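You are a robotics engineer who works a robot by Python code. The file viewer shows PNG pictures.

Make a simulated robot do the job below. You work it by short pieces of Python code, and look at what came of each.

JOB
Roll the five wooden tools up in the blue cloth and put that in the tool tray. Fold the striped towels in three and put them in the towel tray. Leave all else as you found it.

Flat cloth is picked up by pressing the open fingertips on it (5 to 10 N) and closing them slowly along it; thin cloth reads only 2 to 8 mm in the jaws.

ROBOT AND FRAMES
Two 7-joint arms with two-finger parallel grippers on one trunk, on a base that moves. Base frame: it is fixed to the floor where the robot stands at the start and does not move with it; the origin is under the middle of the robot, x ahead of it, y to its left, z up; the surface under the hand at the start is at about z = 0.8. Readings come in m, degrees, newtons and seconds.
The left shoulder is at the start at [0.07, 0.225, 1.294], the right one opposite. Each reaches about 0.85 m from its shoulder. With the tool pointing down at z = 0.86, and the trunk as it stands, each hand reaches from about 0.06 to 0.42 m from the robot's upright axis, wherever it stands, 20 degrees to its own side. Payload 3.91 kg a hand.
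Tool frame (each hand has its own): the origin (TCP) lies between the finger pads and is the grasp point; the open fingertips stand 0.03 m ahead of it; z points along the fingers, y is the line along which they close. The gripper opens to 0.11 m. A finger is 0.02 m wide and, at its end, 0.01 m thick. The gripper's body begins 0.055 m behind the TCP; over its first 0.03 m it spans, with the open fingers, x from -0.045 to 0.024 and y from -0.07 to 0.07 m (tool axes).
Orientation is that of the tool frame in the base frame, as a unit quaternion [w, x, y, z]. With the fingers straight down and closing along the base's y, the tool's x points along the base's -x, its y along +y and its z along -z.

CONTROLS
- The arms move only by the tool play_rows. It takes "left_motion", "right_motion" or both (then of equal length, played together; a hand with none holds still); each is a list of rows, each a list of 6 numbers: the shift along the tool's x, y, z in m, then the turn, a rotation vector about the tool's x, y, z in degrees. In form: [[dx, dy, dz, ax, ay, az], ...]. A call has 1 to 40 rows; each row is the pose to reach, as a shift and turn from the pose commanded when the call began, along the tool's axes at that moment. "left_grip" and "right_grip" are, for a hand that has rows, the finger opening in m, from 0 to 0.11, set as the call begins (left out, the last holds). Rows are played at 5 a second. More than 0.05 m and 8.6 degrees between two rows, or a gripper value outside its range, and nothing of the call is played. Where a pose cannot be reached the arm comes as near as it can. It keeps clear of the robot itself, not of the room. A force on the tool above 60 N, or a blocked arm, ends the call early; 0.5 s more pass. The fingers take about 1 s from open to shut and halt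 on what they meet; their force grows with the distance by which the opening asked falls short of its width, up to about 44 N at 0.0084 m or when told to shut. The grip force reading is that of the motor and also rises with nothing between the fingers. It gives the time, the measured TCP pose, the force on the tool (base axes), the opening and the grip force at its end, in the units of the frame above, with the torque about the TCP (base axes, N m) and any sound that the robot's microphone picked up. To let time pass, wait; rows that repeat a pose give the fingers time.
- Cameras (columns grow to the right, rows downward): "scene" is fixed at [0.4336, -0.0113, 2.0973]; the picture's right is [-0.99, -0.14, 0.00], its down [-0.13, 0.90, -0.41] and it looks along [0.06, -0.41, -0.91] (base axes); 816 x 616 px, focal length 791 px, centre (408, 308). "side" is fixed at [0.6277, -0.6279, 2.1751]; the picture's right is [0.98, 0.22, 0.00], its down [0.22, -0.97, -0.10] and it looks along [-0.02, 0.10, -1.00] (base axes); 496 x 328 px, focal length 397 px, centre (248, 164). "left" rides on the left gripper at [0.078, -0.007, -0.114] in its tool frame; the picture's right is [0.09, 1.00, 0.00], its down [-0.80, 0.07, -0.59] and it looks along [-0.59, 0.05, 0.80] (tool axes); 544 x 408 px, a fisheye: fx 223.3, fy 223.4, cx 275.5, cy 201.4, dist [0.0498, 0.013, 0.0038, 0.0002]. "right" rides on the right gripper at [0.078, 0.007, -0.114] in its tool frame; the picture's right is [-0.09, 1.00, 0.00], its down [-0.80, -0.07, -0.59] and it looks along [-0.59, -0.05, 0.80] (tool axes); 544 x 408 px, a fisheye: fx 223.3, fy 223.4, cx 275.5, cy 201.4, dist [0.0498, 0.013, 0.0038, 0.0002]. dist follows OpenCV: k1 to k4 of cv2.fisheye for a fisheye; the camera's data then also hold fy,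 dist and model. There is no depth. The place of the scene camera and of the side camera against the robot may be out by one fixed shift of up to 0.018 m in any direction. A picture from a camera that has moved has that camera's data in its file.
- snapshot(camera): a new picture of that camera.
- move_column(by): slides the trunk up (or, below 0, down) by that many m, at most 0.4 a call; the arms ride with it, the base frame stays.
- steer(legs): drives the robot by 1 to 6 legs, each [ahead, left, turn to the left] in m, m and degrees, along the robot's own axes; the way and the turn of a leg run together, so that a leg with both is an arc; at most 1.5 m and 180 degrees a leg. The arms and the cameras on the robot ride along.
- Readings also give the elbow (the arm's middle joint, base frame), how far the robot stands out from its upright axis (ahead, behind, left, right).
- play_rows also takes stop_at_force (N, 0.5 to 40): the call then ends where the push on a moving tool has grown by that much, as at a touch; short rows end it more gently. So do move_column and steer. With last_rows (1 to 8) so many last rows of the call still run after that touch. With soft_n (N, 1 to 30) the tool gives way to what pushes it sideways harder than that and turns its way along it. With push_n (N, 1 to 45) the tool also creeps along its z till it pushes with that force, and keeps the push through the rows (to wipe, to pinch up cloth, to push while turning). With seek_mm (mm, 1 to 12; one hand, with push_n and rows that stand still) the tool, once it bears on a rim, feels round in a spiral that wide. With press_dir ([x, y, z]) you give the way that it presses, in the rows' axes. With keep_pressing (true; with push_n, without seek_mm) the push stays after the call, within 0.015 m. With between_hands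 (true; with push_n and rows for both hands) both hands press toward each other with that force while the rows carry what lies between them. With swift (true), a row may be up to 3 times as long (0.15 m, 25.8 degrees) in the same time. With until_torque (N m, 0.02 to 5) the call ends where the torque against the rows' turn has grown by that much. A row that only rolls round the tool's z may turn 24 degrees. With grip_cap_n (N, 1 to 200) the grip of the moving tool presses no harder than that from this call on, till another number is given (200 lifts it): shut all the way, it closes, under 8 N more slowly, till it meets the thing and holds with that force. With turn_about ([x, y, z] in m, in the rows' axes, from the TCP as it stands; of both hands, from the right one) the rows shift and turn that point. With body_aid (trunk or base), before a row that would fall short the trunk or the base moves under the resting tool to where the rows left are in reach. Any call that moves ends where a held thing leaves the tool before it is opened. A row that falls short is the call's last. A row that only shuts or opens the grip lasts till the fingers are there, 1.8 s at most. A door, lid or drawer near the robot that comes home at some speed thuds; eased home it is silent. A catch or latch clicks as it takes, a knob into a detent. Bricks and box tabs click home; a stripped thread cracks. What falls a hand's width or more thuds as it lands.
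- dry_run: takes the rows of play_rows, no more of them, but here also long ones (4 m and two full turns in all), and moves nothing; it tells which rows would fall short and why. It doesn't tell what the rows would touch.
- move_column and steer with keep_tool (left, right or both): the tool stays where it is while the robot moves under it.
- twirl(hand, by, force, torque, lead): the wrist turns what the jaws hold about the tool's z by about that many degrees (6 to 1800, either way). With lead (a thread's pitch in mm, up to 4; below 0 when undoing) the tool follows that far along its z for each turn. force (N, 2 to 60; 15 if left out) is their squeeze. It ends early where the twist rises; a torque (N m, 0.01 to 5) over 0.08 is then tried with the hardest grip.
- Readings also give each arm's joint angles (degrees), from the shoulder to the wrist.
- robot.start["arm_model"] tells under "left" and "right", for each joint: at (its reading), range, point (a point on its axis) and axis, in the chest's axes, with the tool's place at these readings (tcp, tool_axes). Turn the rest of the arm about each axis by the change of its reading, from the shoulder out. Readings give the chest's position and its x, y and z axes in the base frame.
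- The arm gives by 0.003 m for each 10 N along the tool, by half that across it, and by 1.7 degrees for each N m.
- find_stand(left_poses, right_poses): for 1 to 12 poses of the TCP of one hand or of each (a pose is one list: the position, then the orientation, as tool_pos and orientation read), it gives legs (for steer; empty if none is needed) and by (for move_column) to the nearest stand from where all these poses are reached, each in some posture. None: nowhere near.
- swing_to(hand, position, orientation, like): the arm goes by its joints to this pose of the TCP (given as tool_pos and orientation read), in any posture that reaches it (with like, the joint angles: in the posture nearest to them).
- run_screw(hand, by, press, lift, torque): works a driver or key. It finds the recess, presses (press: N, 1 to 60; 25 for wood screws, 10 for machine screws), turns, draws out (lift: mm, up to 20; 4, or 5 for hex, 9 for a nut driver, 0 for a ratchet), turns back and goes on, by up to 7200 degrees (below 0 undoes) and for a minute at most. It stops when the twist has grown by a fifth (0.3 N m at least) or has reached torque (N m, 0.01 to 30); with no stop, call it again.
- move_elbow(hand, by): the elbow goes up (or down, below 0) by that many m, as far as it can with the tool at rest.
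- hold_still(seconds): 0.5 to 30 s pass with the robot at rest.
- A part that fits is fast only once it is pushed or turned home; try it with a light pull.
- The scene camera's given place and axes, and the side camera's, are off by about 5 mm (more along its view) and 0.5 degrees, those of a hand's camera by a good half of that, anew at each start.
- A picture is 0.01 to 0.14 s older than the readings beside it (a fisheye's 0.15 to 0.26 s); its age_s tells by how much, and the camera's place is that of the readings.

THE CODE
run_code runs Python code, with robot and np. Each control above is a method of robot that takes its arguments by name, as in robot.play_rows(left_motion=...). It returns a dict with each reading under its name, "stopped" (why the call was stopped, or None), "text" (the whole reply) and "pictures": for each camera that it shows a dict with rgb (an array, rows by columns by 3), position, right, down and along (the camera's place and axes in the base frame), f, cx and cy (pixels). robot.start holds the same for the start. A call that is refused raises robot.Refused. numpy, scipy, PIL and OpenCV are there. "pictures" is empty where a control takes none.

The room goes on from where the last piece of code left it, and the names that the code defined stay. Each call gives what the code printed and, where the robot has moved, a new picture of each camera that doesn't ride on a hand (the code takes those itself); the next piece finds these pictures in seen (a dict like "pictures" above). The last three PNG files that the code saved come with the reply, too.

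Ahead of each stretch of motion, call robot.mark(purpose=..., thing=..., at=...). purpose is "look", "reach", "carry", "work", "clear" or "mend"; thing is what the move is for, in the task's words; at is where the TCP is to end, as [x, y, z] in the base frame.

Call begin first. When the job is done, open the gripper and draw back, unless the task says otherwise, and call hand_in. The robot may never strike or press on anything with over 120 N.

Request:
begin()

```text
The code runs in /workdir/runs/start0.
time_s: 0.0
left_tool_pos: [0.441, -0.0433, 0.9596]
left_orientation: [-0.002, 0.0, 1.0, 0.001]
left_ft_force: [0.0, 0.0, 0.0]
left_moment: [0.0, 0.0, 0.0]
left_gripper_width: 0.11
left_finger_force: 0.0
left_joint angles: [19.4, -7.5, -40.8, 94.9, 16.9, -115.3, 25.5]
left_elbow: [0.1829, 0.173, 1.02]
right_tool_pos: [0.1917, -0.5891, 1.0017]
right_orientation: [0.0, 0.0, 1.0, 0.001]
right_ft_force: [0.0, 0.0, 0.0]
right_moment: [0.0, 0.0, 0.0]
right_gripper_width: 0.11
right_finger_force: 0.0
right_joint angles: [135.4, 28.5, 109.0, 113.1, 36.4, 21.0, 125.0]
right_elbow: [0.253, -0.385, 1.471]
trunk travel left (down, up): [-0.789, 0.151]
robot x, y, heading: [0.0022, 0.0033, -0.3]
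stands out: [0.49, 0.26, 0.28, 0.66]
chest position: [0.0039, -0.0031, 1.294]
chest axes: [[1.0, 0.0, -0.003], [0.0, 1.0, 0.0024], [0.003, -0.0024, 1.0]]
at 0 s; pictures: scene, side
```

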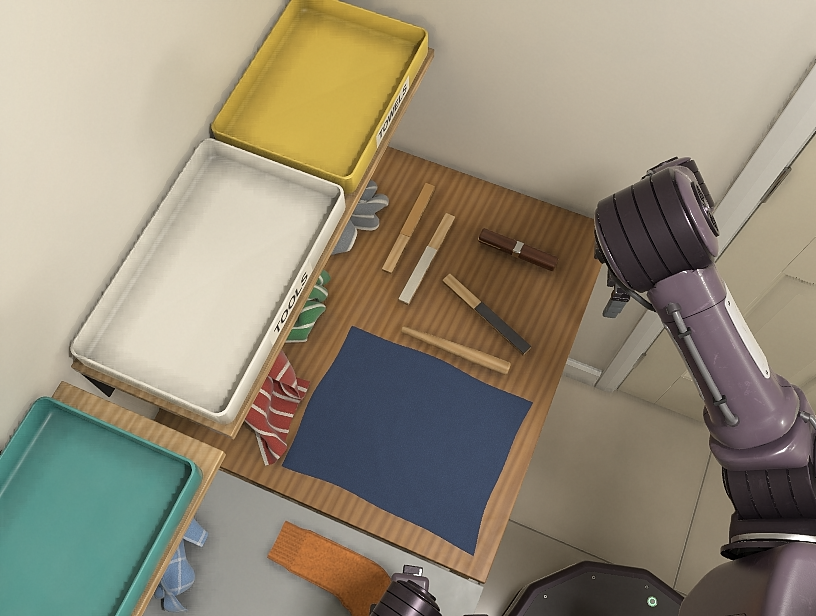

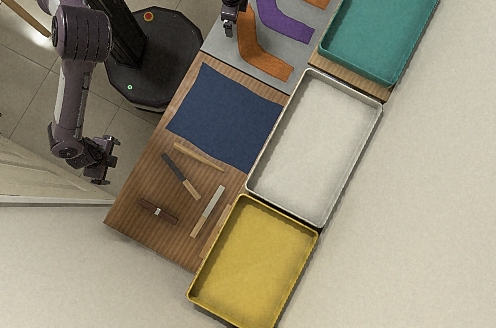

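```python
import numpy as np, cv2, json
from PIL import Image
print(robot.start.keys())
for k,v in robot.start.items():
    if k not in ('pictures','text'): print(k, v)
P0=robot.start['pictures']
for c,p in P0.items():
    print(c,{k:v for k,v in p.items() if k!='rgb'})
def save(img,name,scale=1,crop=None):
    im=Image.fromarray(np.asarray(img).astype(np.uint8))
    if crop: im=im.crop(crop)
    if scale!=1: im=im.resize((int(im.width*scale),int(im.height*scale)),Image.LANCZOS)
    im.save(name)
save(P0['scene']['rgb'],'a.png',3,(220,130,620,600))
l=robot.snapshot(camera='left'); r=robot.snapshot(camera='right')
print(l.keys())
print({k:v for k,v in l['pictures']['left'].items() if k!='rgb'})
save(l['pictures']['left']['rgb'],'l.png',2)
save(r['pictures']['right']['rgb'],'r.png',2)
```

```text
dict_keys(['stopped', 'text', 'time_s', 'left_tool_pos', 'left_orientation', 'left_ft_force', 'left_moment', 'left_gripper_width', 'left_finger_force', 'left_joint angles', 'left_elbow', 'right_tool_pos', 'right_orientation', 'right_ft_force', 'right_moment', 'right_gripper_width', 'right_finger_force', 'right_joint angles', 'right_elbow', 'trunk travel left (down, up)', 'robot x, y, heading', 'stands out', 'chest position', 'chest axes', 'pictures', 'arm_model'])
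stopped None
time_s 0.0
left_tool_pos [0.441, -0.0433, 0.9596]
left_orientation [-0.002, 0.0, 1.0, 0.001]
left_ft_force [0.0, 0.0, 0.0]
left_moment [0.0, 0.0, 0.0]
left_gripper_width 0.11
left_finger_force 0.0
left_joint angles [19.4, -7.5, -40.8, 94.9, 16.9, -115.3, 25.5]
left_elbow [0.1829, 0.173, 1.02]
right_tool_pos [0.1917, -0.5891, 1.0017]
right_orientation [0.0, 0.0, 1.0, 0.001]
right_ft_force [0.0, 0.0, 0.0]
right_moment [0.0, 0.0, 0.0]
right_gripper_width 0.11
right_finger_force 0.0
right_joint angles [135.4, 28.5, 109.0, 113.1, 36.4, 21.0, 125.0]
right_elbow [0.253, -0.385, 1.471]
trunk travel left (down, up) [-0.789, 0.151]
robot x, y, heading [0.0022, 0.0033, -0.3]
stands out [0.49, 0.26, 0.28, 0.66]
chest position [0.0039, -0.0031, 1.294]
chest axes [[1.0, 0.0, -0.003], [0.0, 1.0, 0.0024], [0.003, -0.0024, 1.0]]
arm_model {'left': {'at': [19.42, -7.49, -40.84, 94.86, 16.95, -115.34, 25.49], 'range': [[-66.0, 170.0], [-23.0, 147.0], [-147.0, 147.0], [2.0, 144.0], [-84.0, 84.0], [-115.0, 115.0], [-172.0, 172.0]], 'point': [[0.0661, 0.1581, 0.0], [0.0661, 0.2281, -0.0002], [0.0961, 0.2162, -0.0842], [0.1796, 0.1754, -0.2736], [0.3736, -0.0091, -0.1738], [0.4347, -0.0381, -0.1414], [0.4348, -0.0383, -0.1964]], 'axis': [[0.0, -1.0, 0.0024], [0.9421, 0.0008, 0.3353], [-0.3324, 0.1326, 0.9338], [-0.6492, -0.7503, -0.1246], [-0.3891, 0.1869, 0.902], [-0.4305, -0.9026, 0.0013], [-0.0031, 0.0029, 1.0]], 'slides': [False, False, False, False, False, False, False], 'tcp': [0.4353, -0.0387, -0.3314], 'tool_axes': [[-1.0, 0.0001, -0.0031], [0.0001, 1.0, -0.0029], [0.0031, -0.0029, -1.0]]}, 'right': {'at': [135.45, 28.55, 109.03, 113.1, 36.38, 21.0, 124.96], 'range': [[-66.0, 170.0], [-23.0, 147.0], [-147.0, 147.0], [2.0, 144.0], [-84.0, 84.0], [-115.0, 115.0], [-172.0, 172.0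]], 'point': [[0.0661, -0.1519, 0.0008], [0.0661, -0.2219, 0.0009], [0.1214, -0.2648, 0.0575], [0.2488, -0.3814, 0.1786], [0.169, -0.5615, -0.0283], [0.1847, -0.5837, -0.0982], [0.185, -0.5839, -0.1532]], 'axis': [[0.0, -1.0, 0.0024], [0.7147, -0.0017, -0.6994], [0.6144, -0.4764, 0.629], [0.7846, 0.285, -0.5505], [0.5325, -0.7645, 0.3632], [0.82, 0.5724, 0.0026], [0.0051, -0.0028, -1.0]], 'slides': [False, False, False, False, False, False, False], 'tcp': [0.1857, -0.5843, -0.2882], 'tool_axes': [[-1.0, 0.0007, -0.0051], [0.0007, 1.0, -0.0028], [0.0051, -0.0028, -1.0]]}}
scene {'position': array([ 0.4336, -0.0113,  2.0973]), 'right': array([-0.99  , -0.1408,  0.    ]), 'down': array([-0.1285,  0.9034, -0.4091]), 'along': array([ 0.0576, -0.405 , -0.9125]), 'f': 791.0, 'cx': 408.0, 'cy': 308.0, 'age_s': 0.037}
right {'position': array([ 0.1122, -0.5811,  1.1161]), 'right': array([0.0882, 0.9961, 0.0016]), 'down': array([ 0.8021, -0.072 ,  0.5928]), 'along': array([ 0.5906, -0.051 , -0.8053]), 'f': 223.3, 'cx': 275.5, 'cy': 201.4, 'fy': 223.4, 'dist': array([0.0498, 0.013 , 0.0038, 0.0002]), 'model': 'fisheye', 'age_s': 0.22}
left {'position': array([ 0.3635, -0.0492,  1.0743]), 'right': array([-0.0883,  0.9961,  0.002 ]), 'down': array([0.8032, 0.0699, 0.5916]), 'along': array([ 0.5892,  0.0538, -0.8062]), 'f': 223.3, 'cx': 275.5, 'cy': 201.4, 'fy': 223.4, 'dist': array([0.0498, 0.013 , 0.0038, 0.0002]), 'model': 'fisheye', 'age_s': 0.244}
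side {'position': array([ 0.6277, -0.6279,  2.1751]), 'right': array([0.9755, 0.2199, 0.    ]), 'down': array([ 0.2188, -0.9707, -0.0993]), 'along': array([-0.0218,  0.0969, -0.9951]), 'f': 397.3, 'cx': 248.0, 'cy': 164.0, 'age_s': 0.046}
dict_keys(['stopped', 'text', 'taken', 'pictures'])
{'position': array([ 0.3635, -0.0492,  1.0743]), 'right': array([-0.0883,  0.9961,  0.002 ]), 'down': array([0.8032, 0.0699, 0.5916]), 'along': array([ 0.5892,  0.0538, -0.8062]), 'f': 223.3, 'cx': 275.5, 'cy': 201.4, 'fy': 223.4, 'dist': array([0.0498, 0.013 , 0.0038, 0.0002]), 'model': 'fisheye', 'age_s': 0.244}
at 0 s; pictures: a.png, l.png, r.png
```

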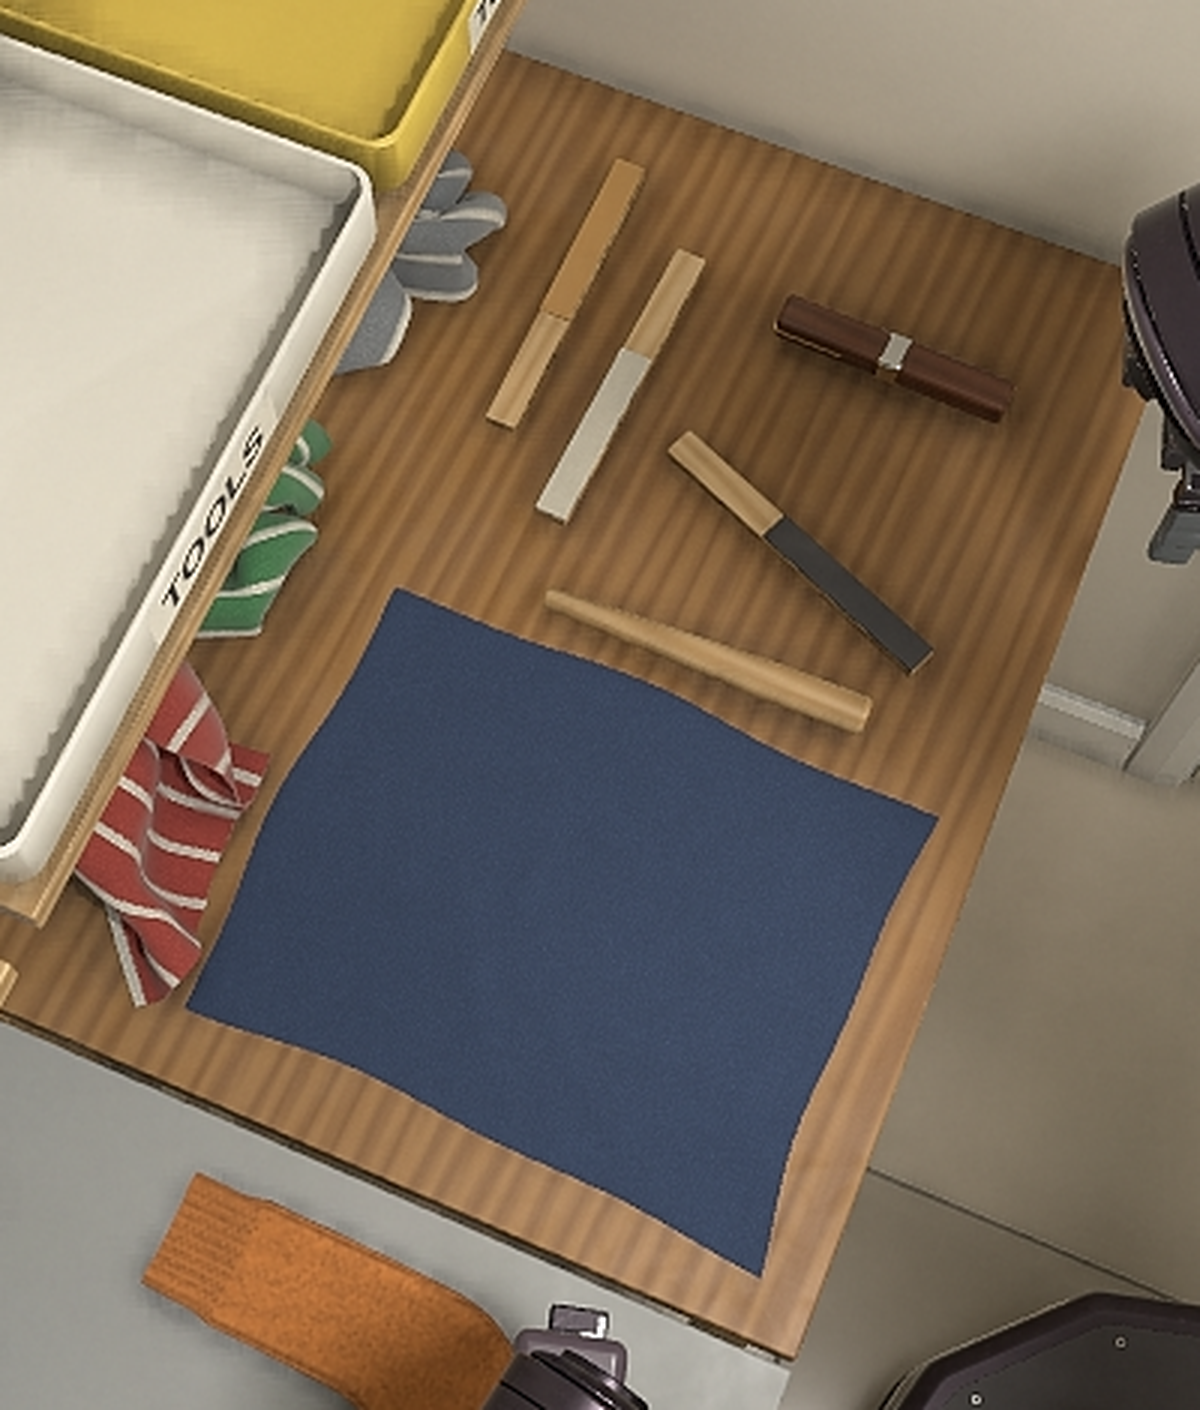

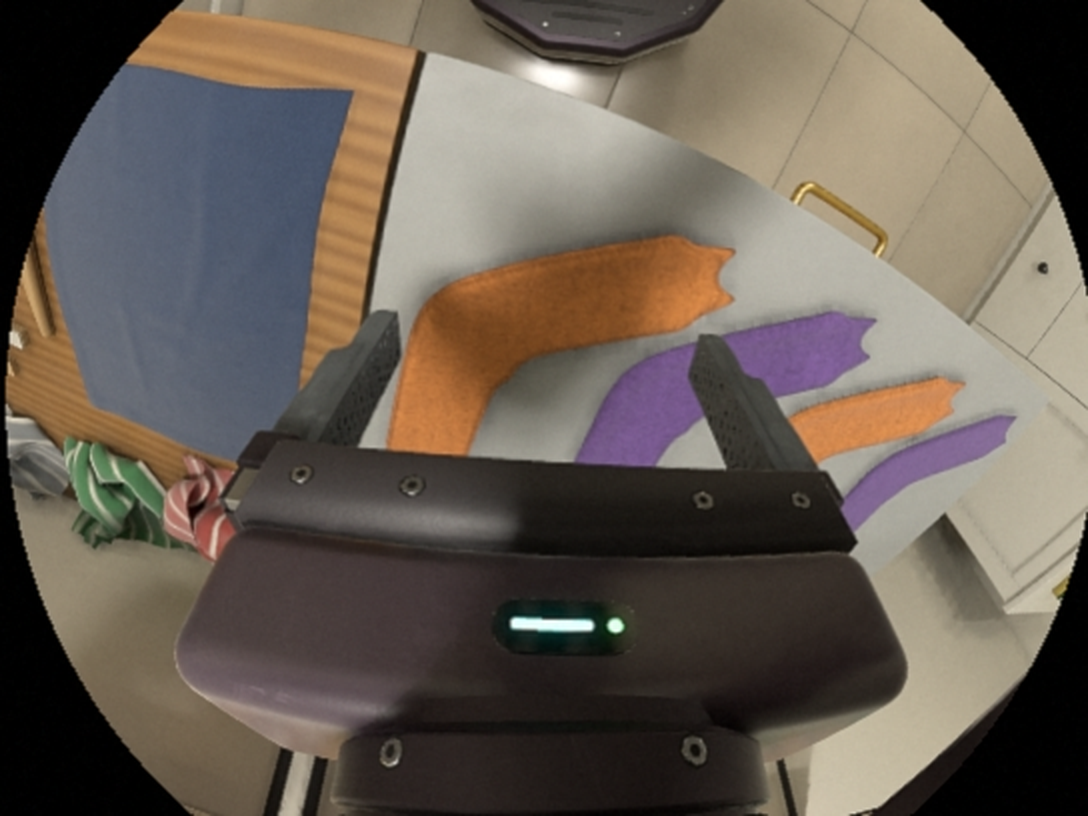

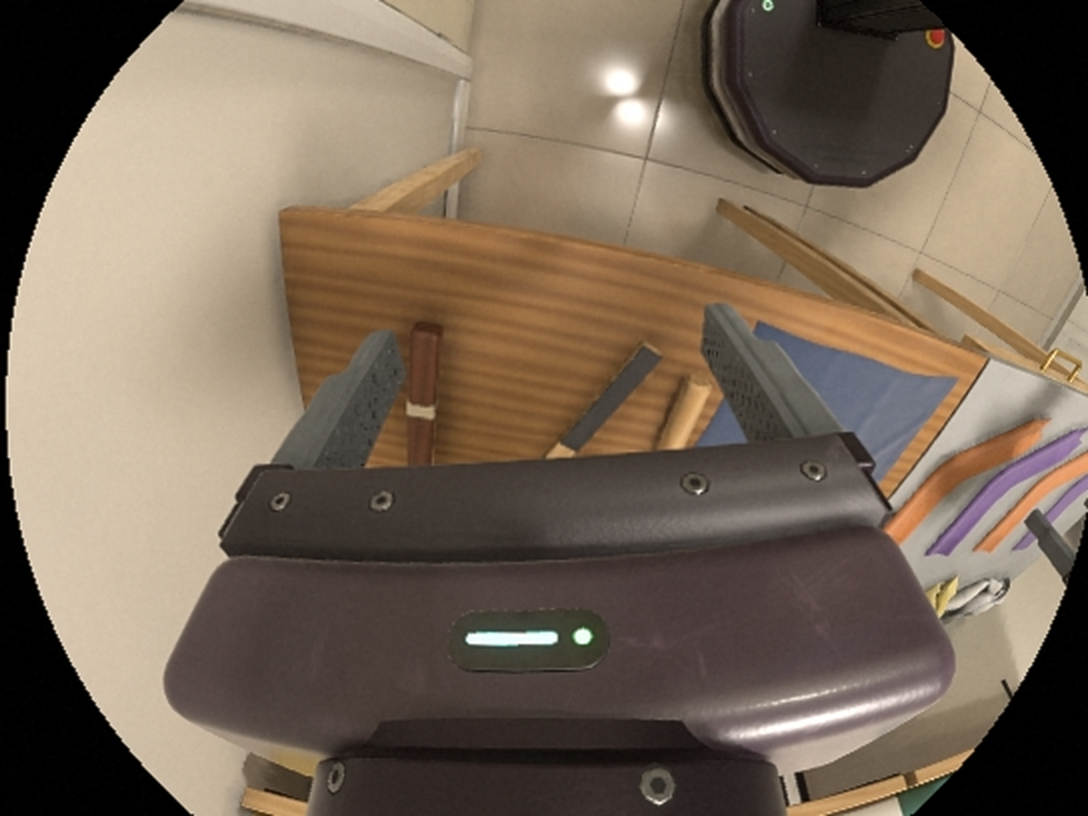

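```python
from scipy.spatial.transform import Rotation as Rot, Slerp
def ray(p,u,v):
    x=(u-p['cx'])/p['f']; y=(v-p['cy'])/p.get('fy',p['f'])
    if p.get('model')=='fisheye':
        td=np.hypot(x,y); k=p['dist']; t=td
        for _ in range(20):
            f=t*(1+k[0]*t**2+k[1]*t**4+k[2]*t**6+k[3]*t**8)-td
            df=1+3*k[0]*t**2+5*k[1]*t**4+7*k[2]*t**6+9*k[3]*t**8
            t-=f/df
        s=np.sin(t)/max(td,1e-9); d=x*s*p['right']+y*s*p['down']+np.cos(t)*p['along']
    else: d=x*p['right']+y*p['down']+p['along']
    return d/np.linalg.norm(d)
def onz(p,u,v,z):
    d=ray(p,u,v); return p['position']+d*(z-p['position'][2])/d[2]
def proj(p,X):
    X=np.asarray(X,float); D=X-p['position']
    x=D@p['right']; y=D@p['down']; z=D@p['along']
    if p.get('model')=='fisheye':
        r=np.hypot(x,y); t=np.arctan2(r,z); k=p['dist']
        td=t*(1+k[0]*t**2+k[1]*t**4+k[2]*t**6+k[3]*t**8); s=td/np.maximum(r,1e-9)
        return np.stack([p['cx']+p['f']*x*s,p['cy']+p['fy']*y*s],-1)
    return np.stack([p['cx']+p['f']*x/z,p['cy']+p['f']*y/z],-1)
def tri(obs):
    A=np.zeros((3,3)); b=np.zeros(3)
    for p,u,v in obs:
        d=ray(p,u,v); M=np.eye(3)-np.outer(d,d); A+=M; b+=M@p['position']
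    X=np.linalg.solve(A,b)
    return X,[np.round(proj(p,X)-[u,v],1) for p,u,v in obs]
L0=l['pictures']['left']; R0=r['pictures']['right']
save(P0['side']['rgb'],'a.png',4,(90,0,400,328))
save(L0['rgb'],'l.png',6,(0,180,160,310))
save(P0['scene']['rgb'],'r.png',2,(0,0,500,616))
```

```text
at 0 s; pictures: a.png, l.png, r.png
```

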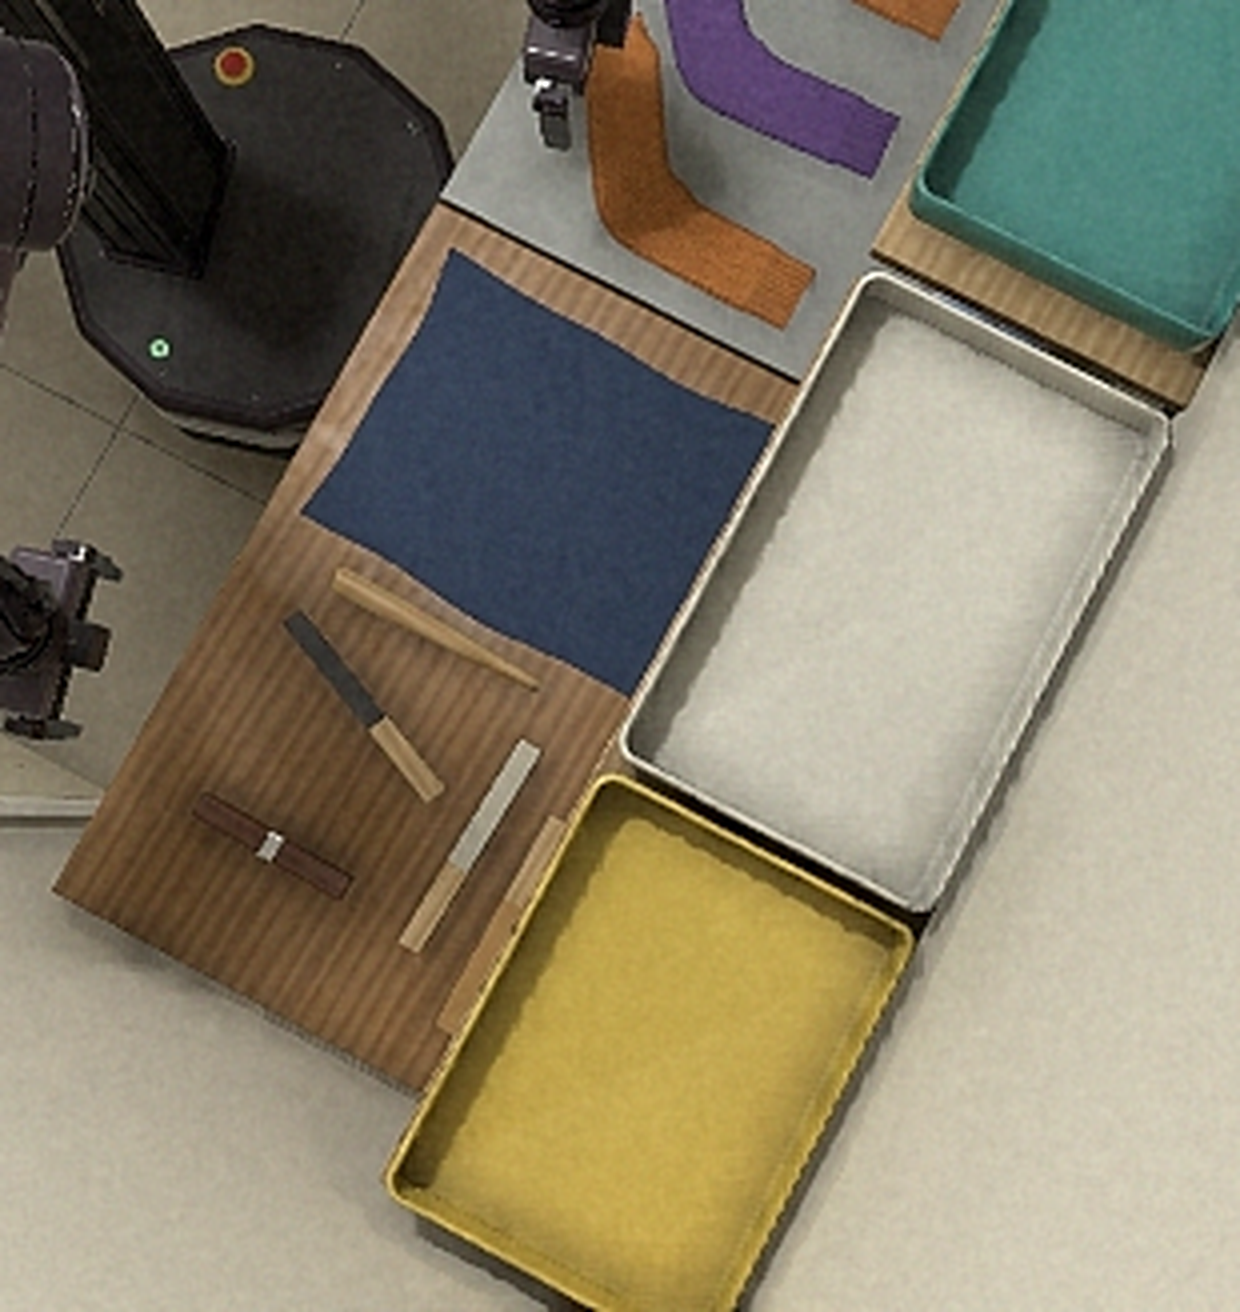

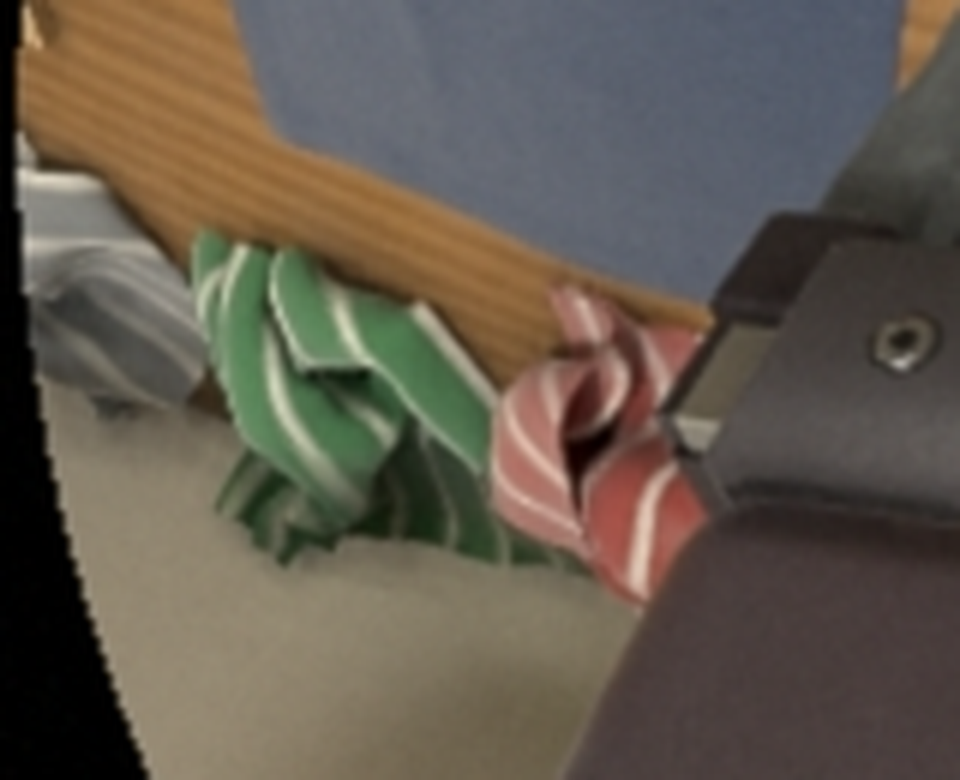

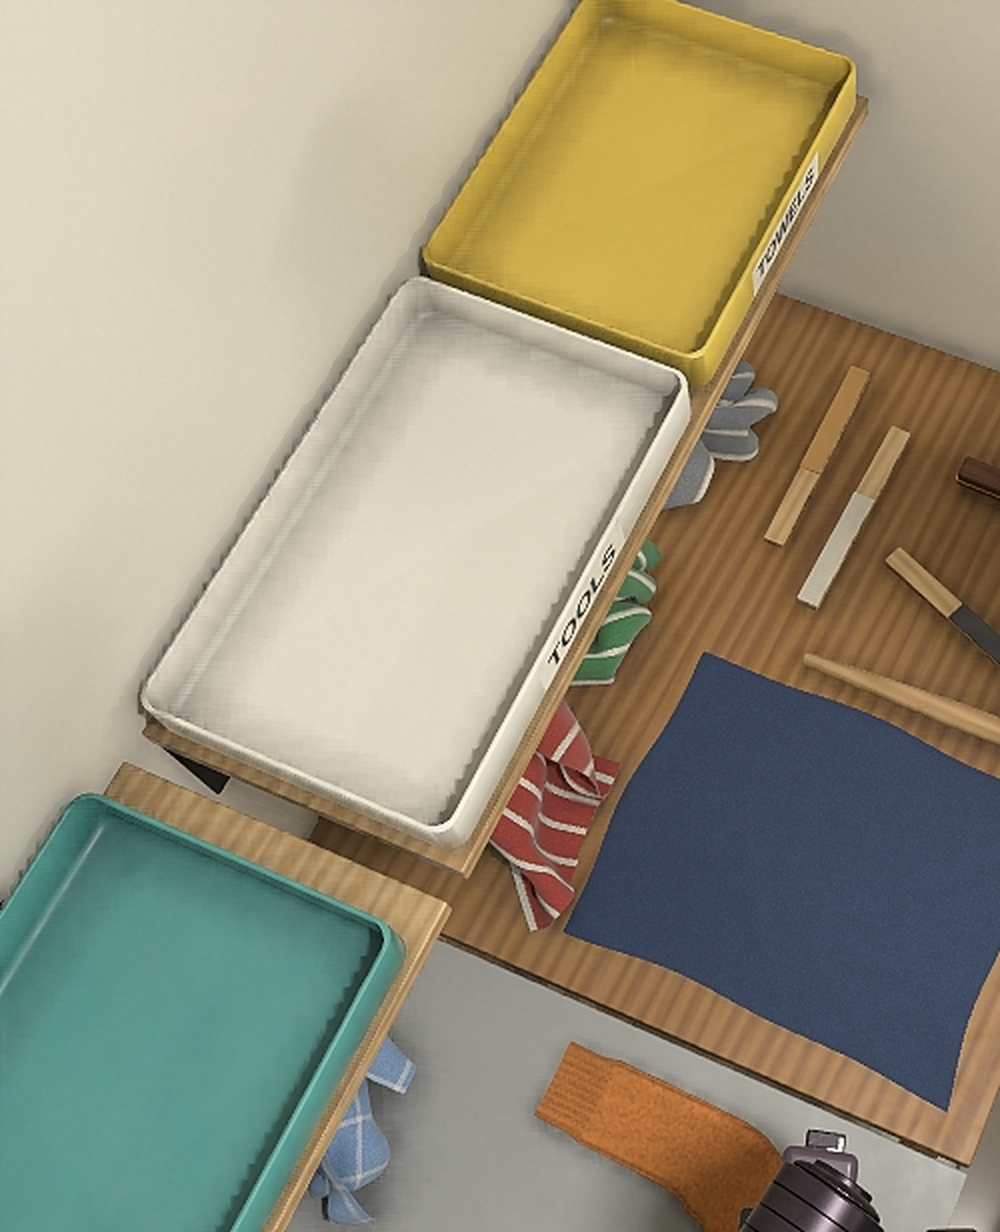

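```python
S=P0['scene']; D=P0['side']
def sa(x,y): return (S,220+(x+.5)/3-.5,130+(y+.5)/3-.5)
def sr(x,y): return (S,(x+.5)/2-.5,(y+.5)/2-.5)
def sd(x,y): return (D,90+(x+.5)/4-.5,(y+.5)/4-.5)
def lc(x,y): return (L0,(x+.5)/2-.5,(y+.5)/2-.5)
def rc(x,y): return (R0,(x+.5)/2-.5,(y+.5)/2-.5)
pts={
'cloth near-left':[sa(762,1277),sd(451,248),lc(353,90),rc(955,378)],
'cloth near-right':[sa(938,818),sd(302,512),rc(757,321)],
'table near-left':[sa(795,1357),sd(438,206),lc(418,50),rc(985,355)],
'table near-right':[sd(52,888),rc(280,210)],
'black end':[sa(922,662),sd(292,617),rc(652,350)],
'white tray FL top':[sr(448,835),sd(868,275)],
'white tray FR top':[sr(685,375),sd(622,750)],
'white tray BR top':[sr(412,280),sd(928,910)],
'white tray BL top':[sr(143,708),sd(1170,422)],
'yel FL':[sr(703,357),sd(606,778)],
'yel FR':[sr(853,60),sd(388,1188)],
'yel BL':[sr(424,258),sd(912,933)],
'shelf2 corner':[sr(450,905),sd(873,250)],
'sock':[sa(198,1175),sd(783,329)],
}
for k,o in pts.items():
    X,e=tri(o); print(k,np.round(X,4),e)
save(R0['rgb'],'r.png',8,(430,200,544,330))
```

```text
cloth near-left [ 0.3522 -0.1702  0.8001] [array([-0.2,  5.6]), array([-1.4, -0.7]), array([-4.4,  1.4]), array([-2.8,  1.4])]
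cloth near-right [ 0.2803 -0.4334  0.8049] [array([0.2, 4.2]), array([-1.8, -0.4]), array([-4.1,  4.3])]
table near-left [ 0.3297 -0.1325  0.7964] [array([0.5, 6.4]), array([-1.8, -1.1]), array([-5.1,  0.6]), array([-3.7,  2.5])]
table near-right [ 0.1478 -0.8003  0.782 ] [array([-0.3,  0.1]), array([0.6, 0.4])]
black end [ 0.2974 -0.524   0.8104] [array([0.2, 4.2]), array([-1.1, -0.7]), array([-4.9,  3.7])]
white tray FL top [ 0.6977 -0.2498  1.1606] [array([-2.3,  0.3]), array([-1. ,  0.2])]
white tray FR top [ 0.6095 -0.5896  1.1709] [array([-1.5,  0.2]), array([-0.8,  0.1])]
white tray BR top [ 0.8188 -0.6454  1.1638] [array([-2. ,  0.1]), array([-1.1,  0.1])]
white tray BL top [ 0.909  -0.3035  1.1609] [array([-2.9,  0.1]), array([-1.4,  0.2])]
yel FL [ 0.6021 -0.6093  1.1648] [array([-2.5,  0.4]), array([-1.4,  0.1])]
yel FR [ 0.5302 -0.8821  1.1752] [array([-0.5,  0.1]), array([-0.3,  0. ])]
yel BL [ 0.8115 -0.6611  1.17  ] [array([-1.4,  0.1]), array([-0.8,  0.1])]
shelf2 corner [ 0.6991 -0.2162  1.1178] [array([-3.3,  0.4]), array([-1.5,  0.2])]
sock [ 0.6583 -0.1851  0.8149] [array([-2.6,  0.4]), array([-1.2,  0.1])]
at 0 s; pictures: r.png
```

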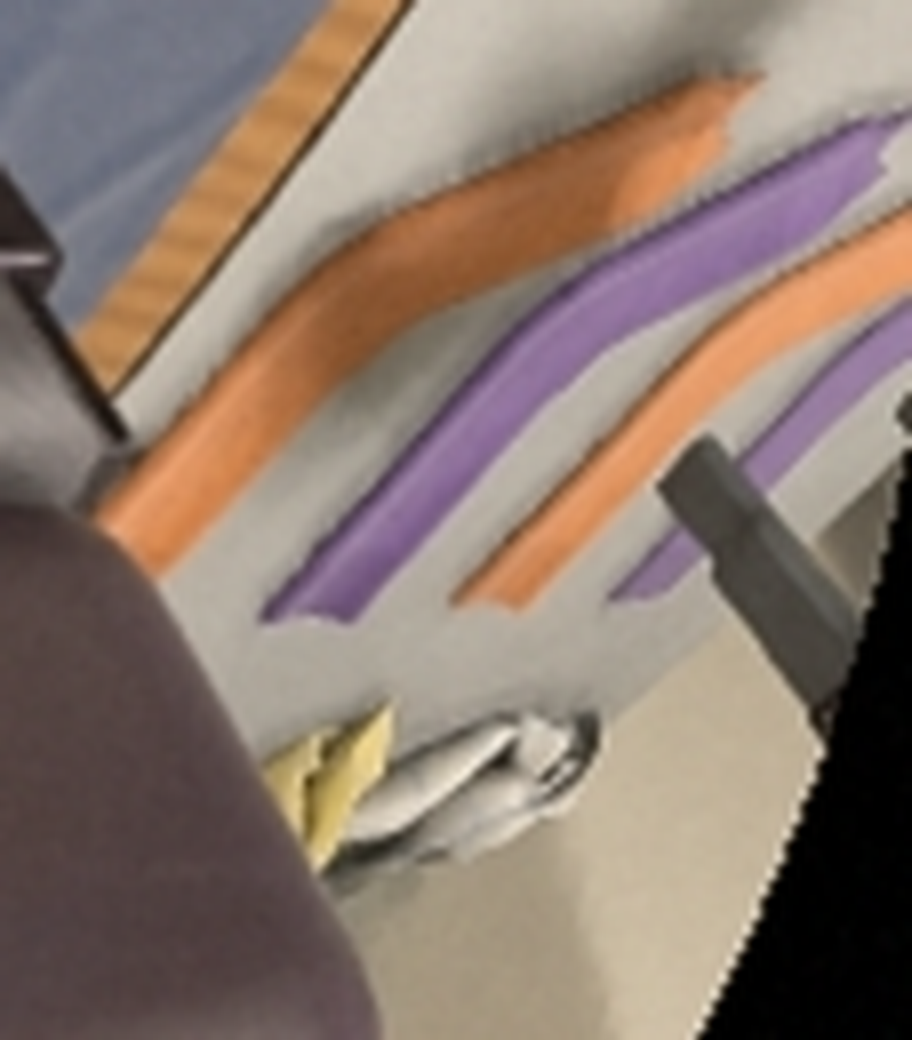

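```python
from PIL import ImageDraw
def q2R(q): return Rot.from_quat([q[1],q[2],q[3],q[0]]).as_matrix()
def R2q(R):
    x,y,z,w=Rot.from_matrix(R).as_quat(); return [w,x,y,z]
def zoom(p,crop,scale,marks=(),grid=None):
    im=Image.fromarray(p['rgb'].astype(np.uint8)).crop(crop)
    im=im.resize((im.width*scale,im.height*scale),Image.BICUBIC)
    d=ImageDraw.Draw(im)
    for X in marks:
        u,v=proj(p,X); x=(u-crop[0]+.5)*scale; y=(v-crop[1]+.5)*scale
        d.ellipse([x-3,y-3,x+3,y+3],outline=(255,0,0))
    if grid:
        for u in range(crop[0]//grid*grid+grid,crop[2],grid):
            x=(u-crop[0]+.5)*scale; d.line([x,0,x,8],fill=(255,255,0)); d.text((x+2,8),str(u),fill=(255,255,0))
        for v in range(crop[1]//grid*grid+grid,crop[3],grid):
            y=(v-crop[1]+.5)*scale; d.line([0,y,8,y],fill=(255,255,0)); d.text((10,y-4),str(v),fill=(255,255,0))
    return im
def tips(pos,q,w):
    R=q2R(q); return [np.array(pos)+R@np.array([sx*0.01,sy*(w/2+t),0.03]) for sx in(-1,1) for sy in(-1,1) for t in (0,0.01)]
st=robot.start
tl=tips(st['left_tool_pos'],st['left_orientation'],0.11); tr=tips(st['right_tool_pos'],st['right_orientation'],0.11)
def hcat(ims):
    W=sum(i.width for i in ims); H=max(i.height for i in ims); o=Image.new('RGB',(W,H)); x=0
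    for i in ims: o.paste(i,(x,0)); x+=i.width
    return o
hcat([zoom(S,(385,555,445,616),8,tl,10),zoom(S,(585,255,655,330),8,tr,10)]).save('a.png')
hcat([zoom(D,(210,0,255,50),10,tl,10),zoom(D,(80,125,130,195),10,tr,10)]).save('l.png')
hcat([zoom(L0,(170,140,390,200),5,tl,10)]).save('r1.png')
a=zoom(L0,(170,140,390,200),5,tl,10); b=zoom(R0,(170,140,390,200),5,tr,10)
o=Image.new('RGB',(a.width,a.height*2)); o.paste(a,(0,0)); o.paste(b,(0,a.height)); o.save('r.png')
import os; os.remove('r1.png')
```

```text
at 0 s; pictures: a.png, l.png, r.png
```

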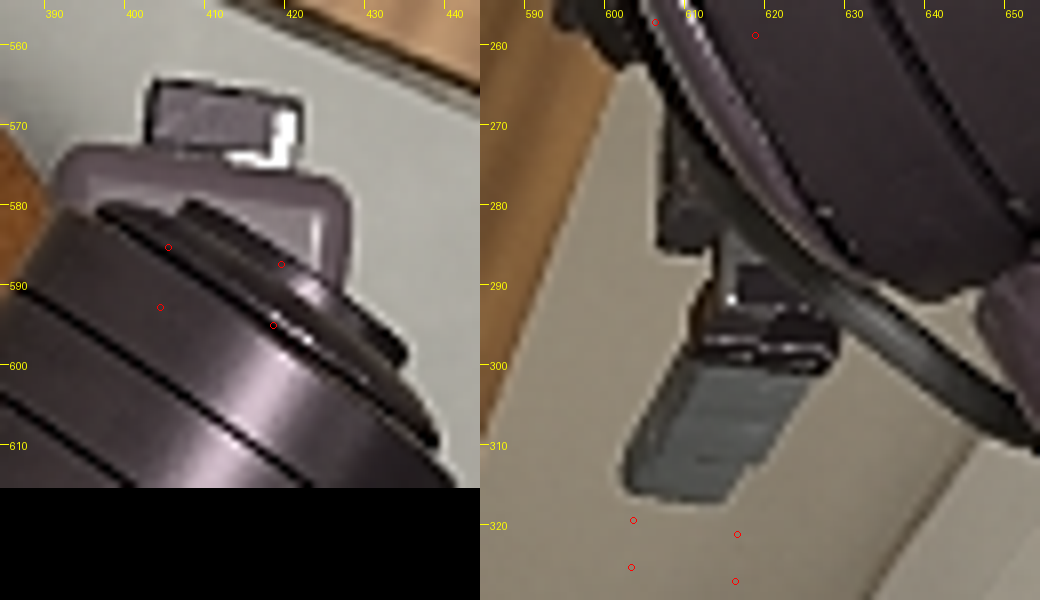

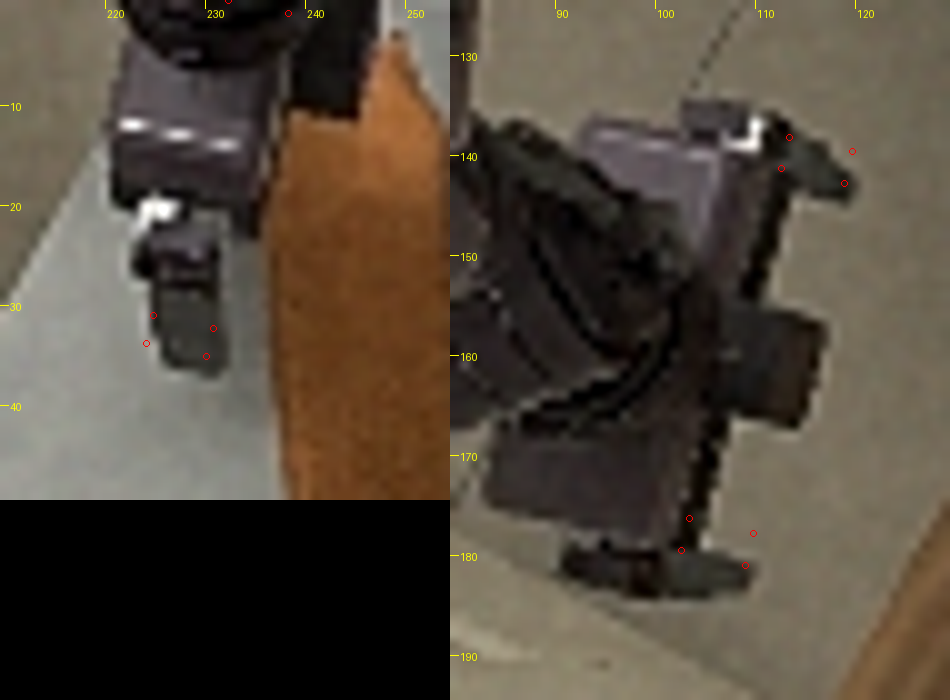

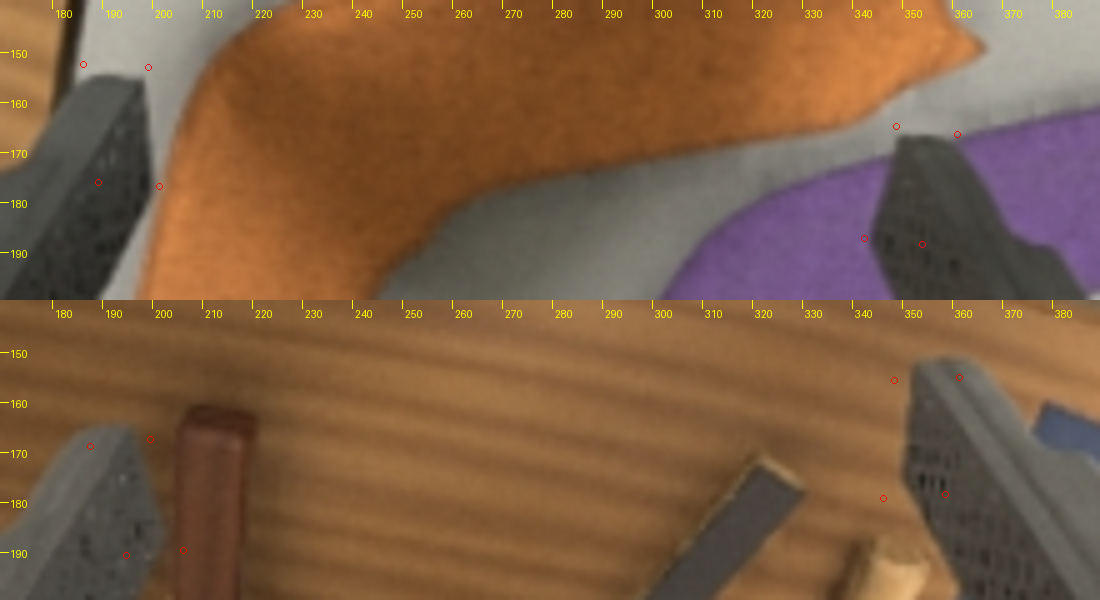

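```python
from scipy.optimize import least_squares
def adj(p,par,Rt=None):
    # par: shift(3), rotvec(3) in base axes (or in tool axes if Rt given)
    q=dict(p); s=np.array(par[:3]); r=np.array(par[3:6])
    if Rt is not None: s=Rt@s; r=Rt@r
    Rm=Rot.from_rotvec(r).as_matrix()
    q['position']=p['position']+s
    for k in ('right','down','along'): q[k]=Rm@p[k]
    return q
RL0=q2R(st['left_orientation']); RR0=q2R(st['right_orientation'])
pl=np.array(st['left_tool_pos']); pr=np.array(st['right_tool_pos'])
def tp(h,v): return (pl+RL0@np.array(v)) if h=='l' else (pr+RR0@np.array(v))
known=[('S',tp('r',[0,0.065,0.03]),(608.5,317.0)),
('D',tp('l',[0,-0.065,0.03]),(228.5,36.3)),
('D',tp('r',[-0.01,0.06,0.03]),(119.8,143.0)),
('D',tp('r',[-0.01,-0.06,0.03]),(109.8,182.3)),
('L',tp('l',[0.01,-0.055,0.03]),(198.5,155)),('L',tp('l',[0.01,0.055,0.03]),(349,166.5)),
('L',tp('l',[-0.01,-0.055,0.03]),(200.2,177.5)),('L',tp('l',[-0.01,0.055,0.03]),(343.5,187.5)),
('R',tp('r',[0.01,-0.055,0.03]),(196.5,164.3)),('R',tp('r',[0.01,0.055,0.03]),(352,151.7)),
('R',tp('r',[-0.01,-0.055,0.03]),(203,186)),('R',tp('r',[-0.01,0.055,0.03]),(349.8,175)),
]
name={id(S):'S',id(D):'D',id(L0):'L',id(R0):'R'}
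pts['cloth far-right']=[sa(397,588),(L0,46,202.5)]
pts['stick2 a']=[sa(551,515),sd(528,745)]
pts['stick2 b']=[sa(692,255),sd(410,947)]
pts['stick3 b']=[sa(679,442),sd(435,797)]
pts['band']=[sa(897,349),sd(270,846),rc(421,411)]
pts['sock']=[sa(198,1175),sd(783,329)]
pts['sock b']=[sa(142,1279),sd(815,272)]
ontable={'cloth near-left':0.002,'cloth near-right':0.002,'table near-left':0,'table near-right':0,'cloth far-right':0.002,'black end':0.008,'stick2 a':0.008,'stick2 b':0.008,'stick3 b':0.008}
keys=list(pts)
def cams(x): return {'S':adj(S,x[0:6]),'D':adj(D,x[6:12]),'L':adj(L0,x[12:18],RL0),'R':adj(R0,x[18:24],RR0)}
def res(x):
    C=cams(x); r=[]
    r+=list(x[0:3]/0.011)+list(x[3:6]/0.006)+list(x[6:9]/0.011)+list(x[9:12]/0.006)
    r+=list(x[12:15]/0.003)+list(x[15:18]/0.005)+list(x[18:21]/0.003)+list(x[21:24]/0.005)
    for c,X,uv in known: r+=list((proj(C[c],X)-uv)/0.8)
    for i,k in enumerate(keys):
        X=x[25+3*i:28+3*i]
        for p,u,v in pts[k]: r+=list((proj(C[name[id(p)]],X)-[u,v])/0.6)
        if k in ontable: r.append((X[2]-x[24]-ontable[k])/0.002)
    zs=[x[27+3*i] for i,k in enumerate(keys) if k.startswith('white')]
    r+=list((np.array(zs)-np.mean(zs))/0.002)
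    return np.array(r)
x0=np.concatenate([np.zeros(24),[0.8]]+[tri(pts[k])[0] for k in keys])
sol=least_squares(res,x0,loss='soft_l1'); x=sol.x
np.set_printoptions(precision=4,suppress=True,linewidth=150)
print(x[:24].reshape(4,6),x[24],np.abs(sol.fun).max())
for i,k in enumerate(keys): print(k,x[25+3*i:28+3*i])
CAL={'scene':x[0:6].copy(),'side':x[6:12].copy(),'left':x[12:18].copy(),'right':x[18:24].copy()}
PT={k:x[25+3*i:28+3*i].copy() for i,k in enumerate(keys)}
```

```text
[[-0.0028  0.0041  0.0006  0.0087 -0.0008 -0.0006]
 [-0.005   0.0024 -0.0072  0.0052  0.0005  0.0039]
 [ 0.      0.0001  0.0019 -0.0011 -0.0003  0.0024]
 [-0.0055 -0.0009  0.0045 -0.0008 -0.0001 -0.0011]] 0.7961463644295578 1.8198252840266327
cloth near-left [ 0.3511 -0.164   0.798 ]
cloth near-right [ 0.2791 -0.4263  0.7982]
table near-left [ 0.329  -0.1262  0.7944]
table near-right [ 0.1508 -0.7894  0.7961]
black end [ 0.2964 -0.5167  0.8053]
white tray FL top [ 0.6939 -0.2396  1.1554]
white tray FR top [ 0.6065 -0.5829  1.1581]
white tray BR top [ 0.8152 -0.6361  1.1559]
white tray BL top [ 0.905  -0.2933  1.156 ]
yel FL [ 0.5977 -0.6012  1.1554]
yel FR [ 0.5272 -0.8752  1.1632]
yel BL [ 0.8085 -0.6521  1.1616]
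shelf2 corner [ 0.6949 -0.2061  1.1107]
sock [ 0.6543 -0.1724  0.8043]
cloth far-right [ 0.6073 -0.5226  0.7986]
stick2 a [ 0.5225 -0.5796  0.8045]
stick2 b [ 0.4612 -0.7688  0.8043]
stick3 b [ 0.4531 -0.6393  0.8037]
band [ 0.3293 -0.7105  0.8209]
sock b [ 0.6719 -0.116   0.807 ]
at 0 s; pictures: none, as the robot has not moved
```

```python
TH=np.radians(-15.0); RT=Rot.from_rotvec([0,0,TH]).as_matrix()   # table axes (u,v,z) -> base
ZT=0.796
def T2B(p): return np.asarray(p,float)@RT.T
def B2T(p): return np.asarray(p,float)@RT
def cal(name,p):
    if name in('scene','side'): return adj(p,CAL[name])
    # hand camera: recover tool axes from camera axes
    s=-1 if name=='right' else 1
    ref=R0 if name=='right' else L0; Rref=RR0 if name=='right' else RL0
    A=np.stack([p['right'],p['down'],p['along']],1); B=np.stack([ref['right'],ref['down'],ref['along']],1)
    return adj(p,CAL[name],A@B.T@Rref)
def snap(name): return cal(name,robot.snapshot(camera=name)['pictures'][name])
def ortho(p,u0,u1,v0,v1,z=None,ppm=1500,grid=0.05,marks=(),lines=()):
    z=ZT if z is None else z
    H=int((u1-u0)*ppm); W=int((v1-v0)*ppm)
    uu=u1-(np.arange(H)+.5)/ppm; vv=v1-(np.arange(W)+.5)/ppm
    G=np.stack(np.broadcast_arrays(uu[:,None],vv[None,:],z),-1)
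    X=T2B(G); uv=proj(p,X).astype(np.float32)
    img=cv2.remap(np.ascontiguousarray(p['rgb']).astype(np.uint8),uv[...,0],uv[...,1],cv2.INTER_CUBIC)
    im=Image.fromarray(img); d=ImageDraw.Draw(im,'RGBA')
    if grid:
        for u in np.arange(np.ceil(u0/grid),u1/grid)*grid:
            y=(u1-u)*ppm; d.line([0,y,W,y],fill=(255,255,255,55)); d.text((2,y),'%.2f'%u,fill=(255,255,0))
        for v in np.arange(np.ceil(v0/grid),v1/grid)*grid:
            x=(v1-v)*ppm; d.line([x,0,x,H],fill=(255,255,255,55)); d.text((x+2,2),'%.2f'%v,fill=(255,255,0))
    for m in marks:
        x=(v1-m[1])*ppm; y=(u1-m[0])*ppm; d.ellipse([x-4,y-4,x+4,y+4],outline=(255,0,255),width=2)
    for ln in lines:
        d.line([c for m in ln for c in((v1-m[1])*ppm,(u1-m[0])*ppm)],fill=(0,255,255),width=1)
    return im
Sc=cal('scene',S); Dc=cal('side',D); Lc=cal('left',L0); Rc=cal('right',R0)
for k,v in PT.items(): print(k,B2T(v))
ortho(Sc,0.30,1.0,-0.80,0.05).save('a.png')
ortho(Dc,0.30,1.1,-0.80,0.05,z=1.156,ppm=1200).save('l.png')
ortho(Rc,-0.4,0.8,-1.0,0.4,z=0.0,ppm=800,grid=0.1).save('r.png')
```

```text
cloth near-left [ 0.3815 -0.0675  0.798 ]
cloth near-right [ 0.38   -0.3396  0.7982]
table near-left [ 0.3505 -0.0368  0.7944]
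table near-right [ 0.35   -0.7235  0.7961]
black end [ 0.4201 -0.4224  0.8053]
white tray FL top [ 0.7323 -0.0518  1.1554]
white tray FR top [ 0.7366 -0.406   1.1581]
white tray BR top [ 0.952  -0.4035  1.1559]
white tray BL top [ 0.9501 -0.0491  1.156 ]
yel FL [ 0.7329 -0.4261  1.1554]
yel FR [ 0.7357 -0.7089  1.1632]
yel BL [ 0.9498 -0.4206  1.1616]
shelf2 corner [ 0.7245 -0.0192  1.1107]
sock [0.6767 0.0028 0.8043]
cloth far-right [ 0.7219 -0.3476  0.7986]
stick2 a [ 0.6547 -0.4246  0.8045]
stick2 b [ 0.6444 -0.6233  0.8043]
stick3 b [ 0.6031 -0.5002  0.8037]
band [ 0.5019 -0.6011  0.8209]
sock b [0.679  0.0619 0.807 ]
at 0 s; pictures: a.png, l.png, r.png
```

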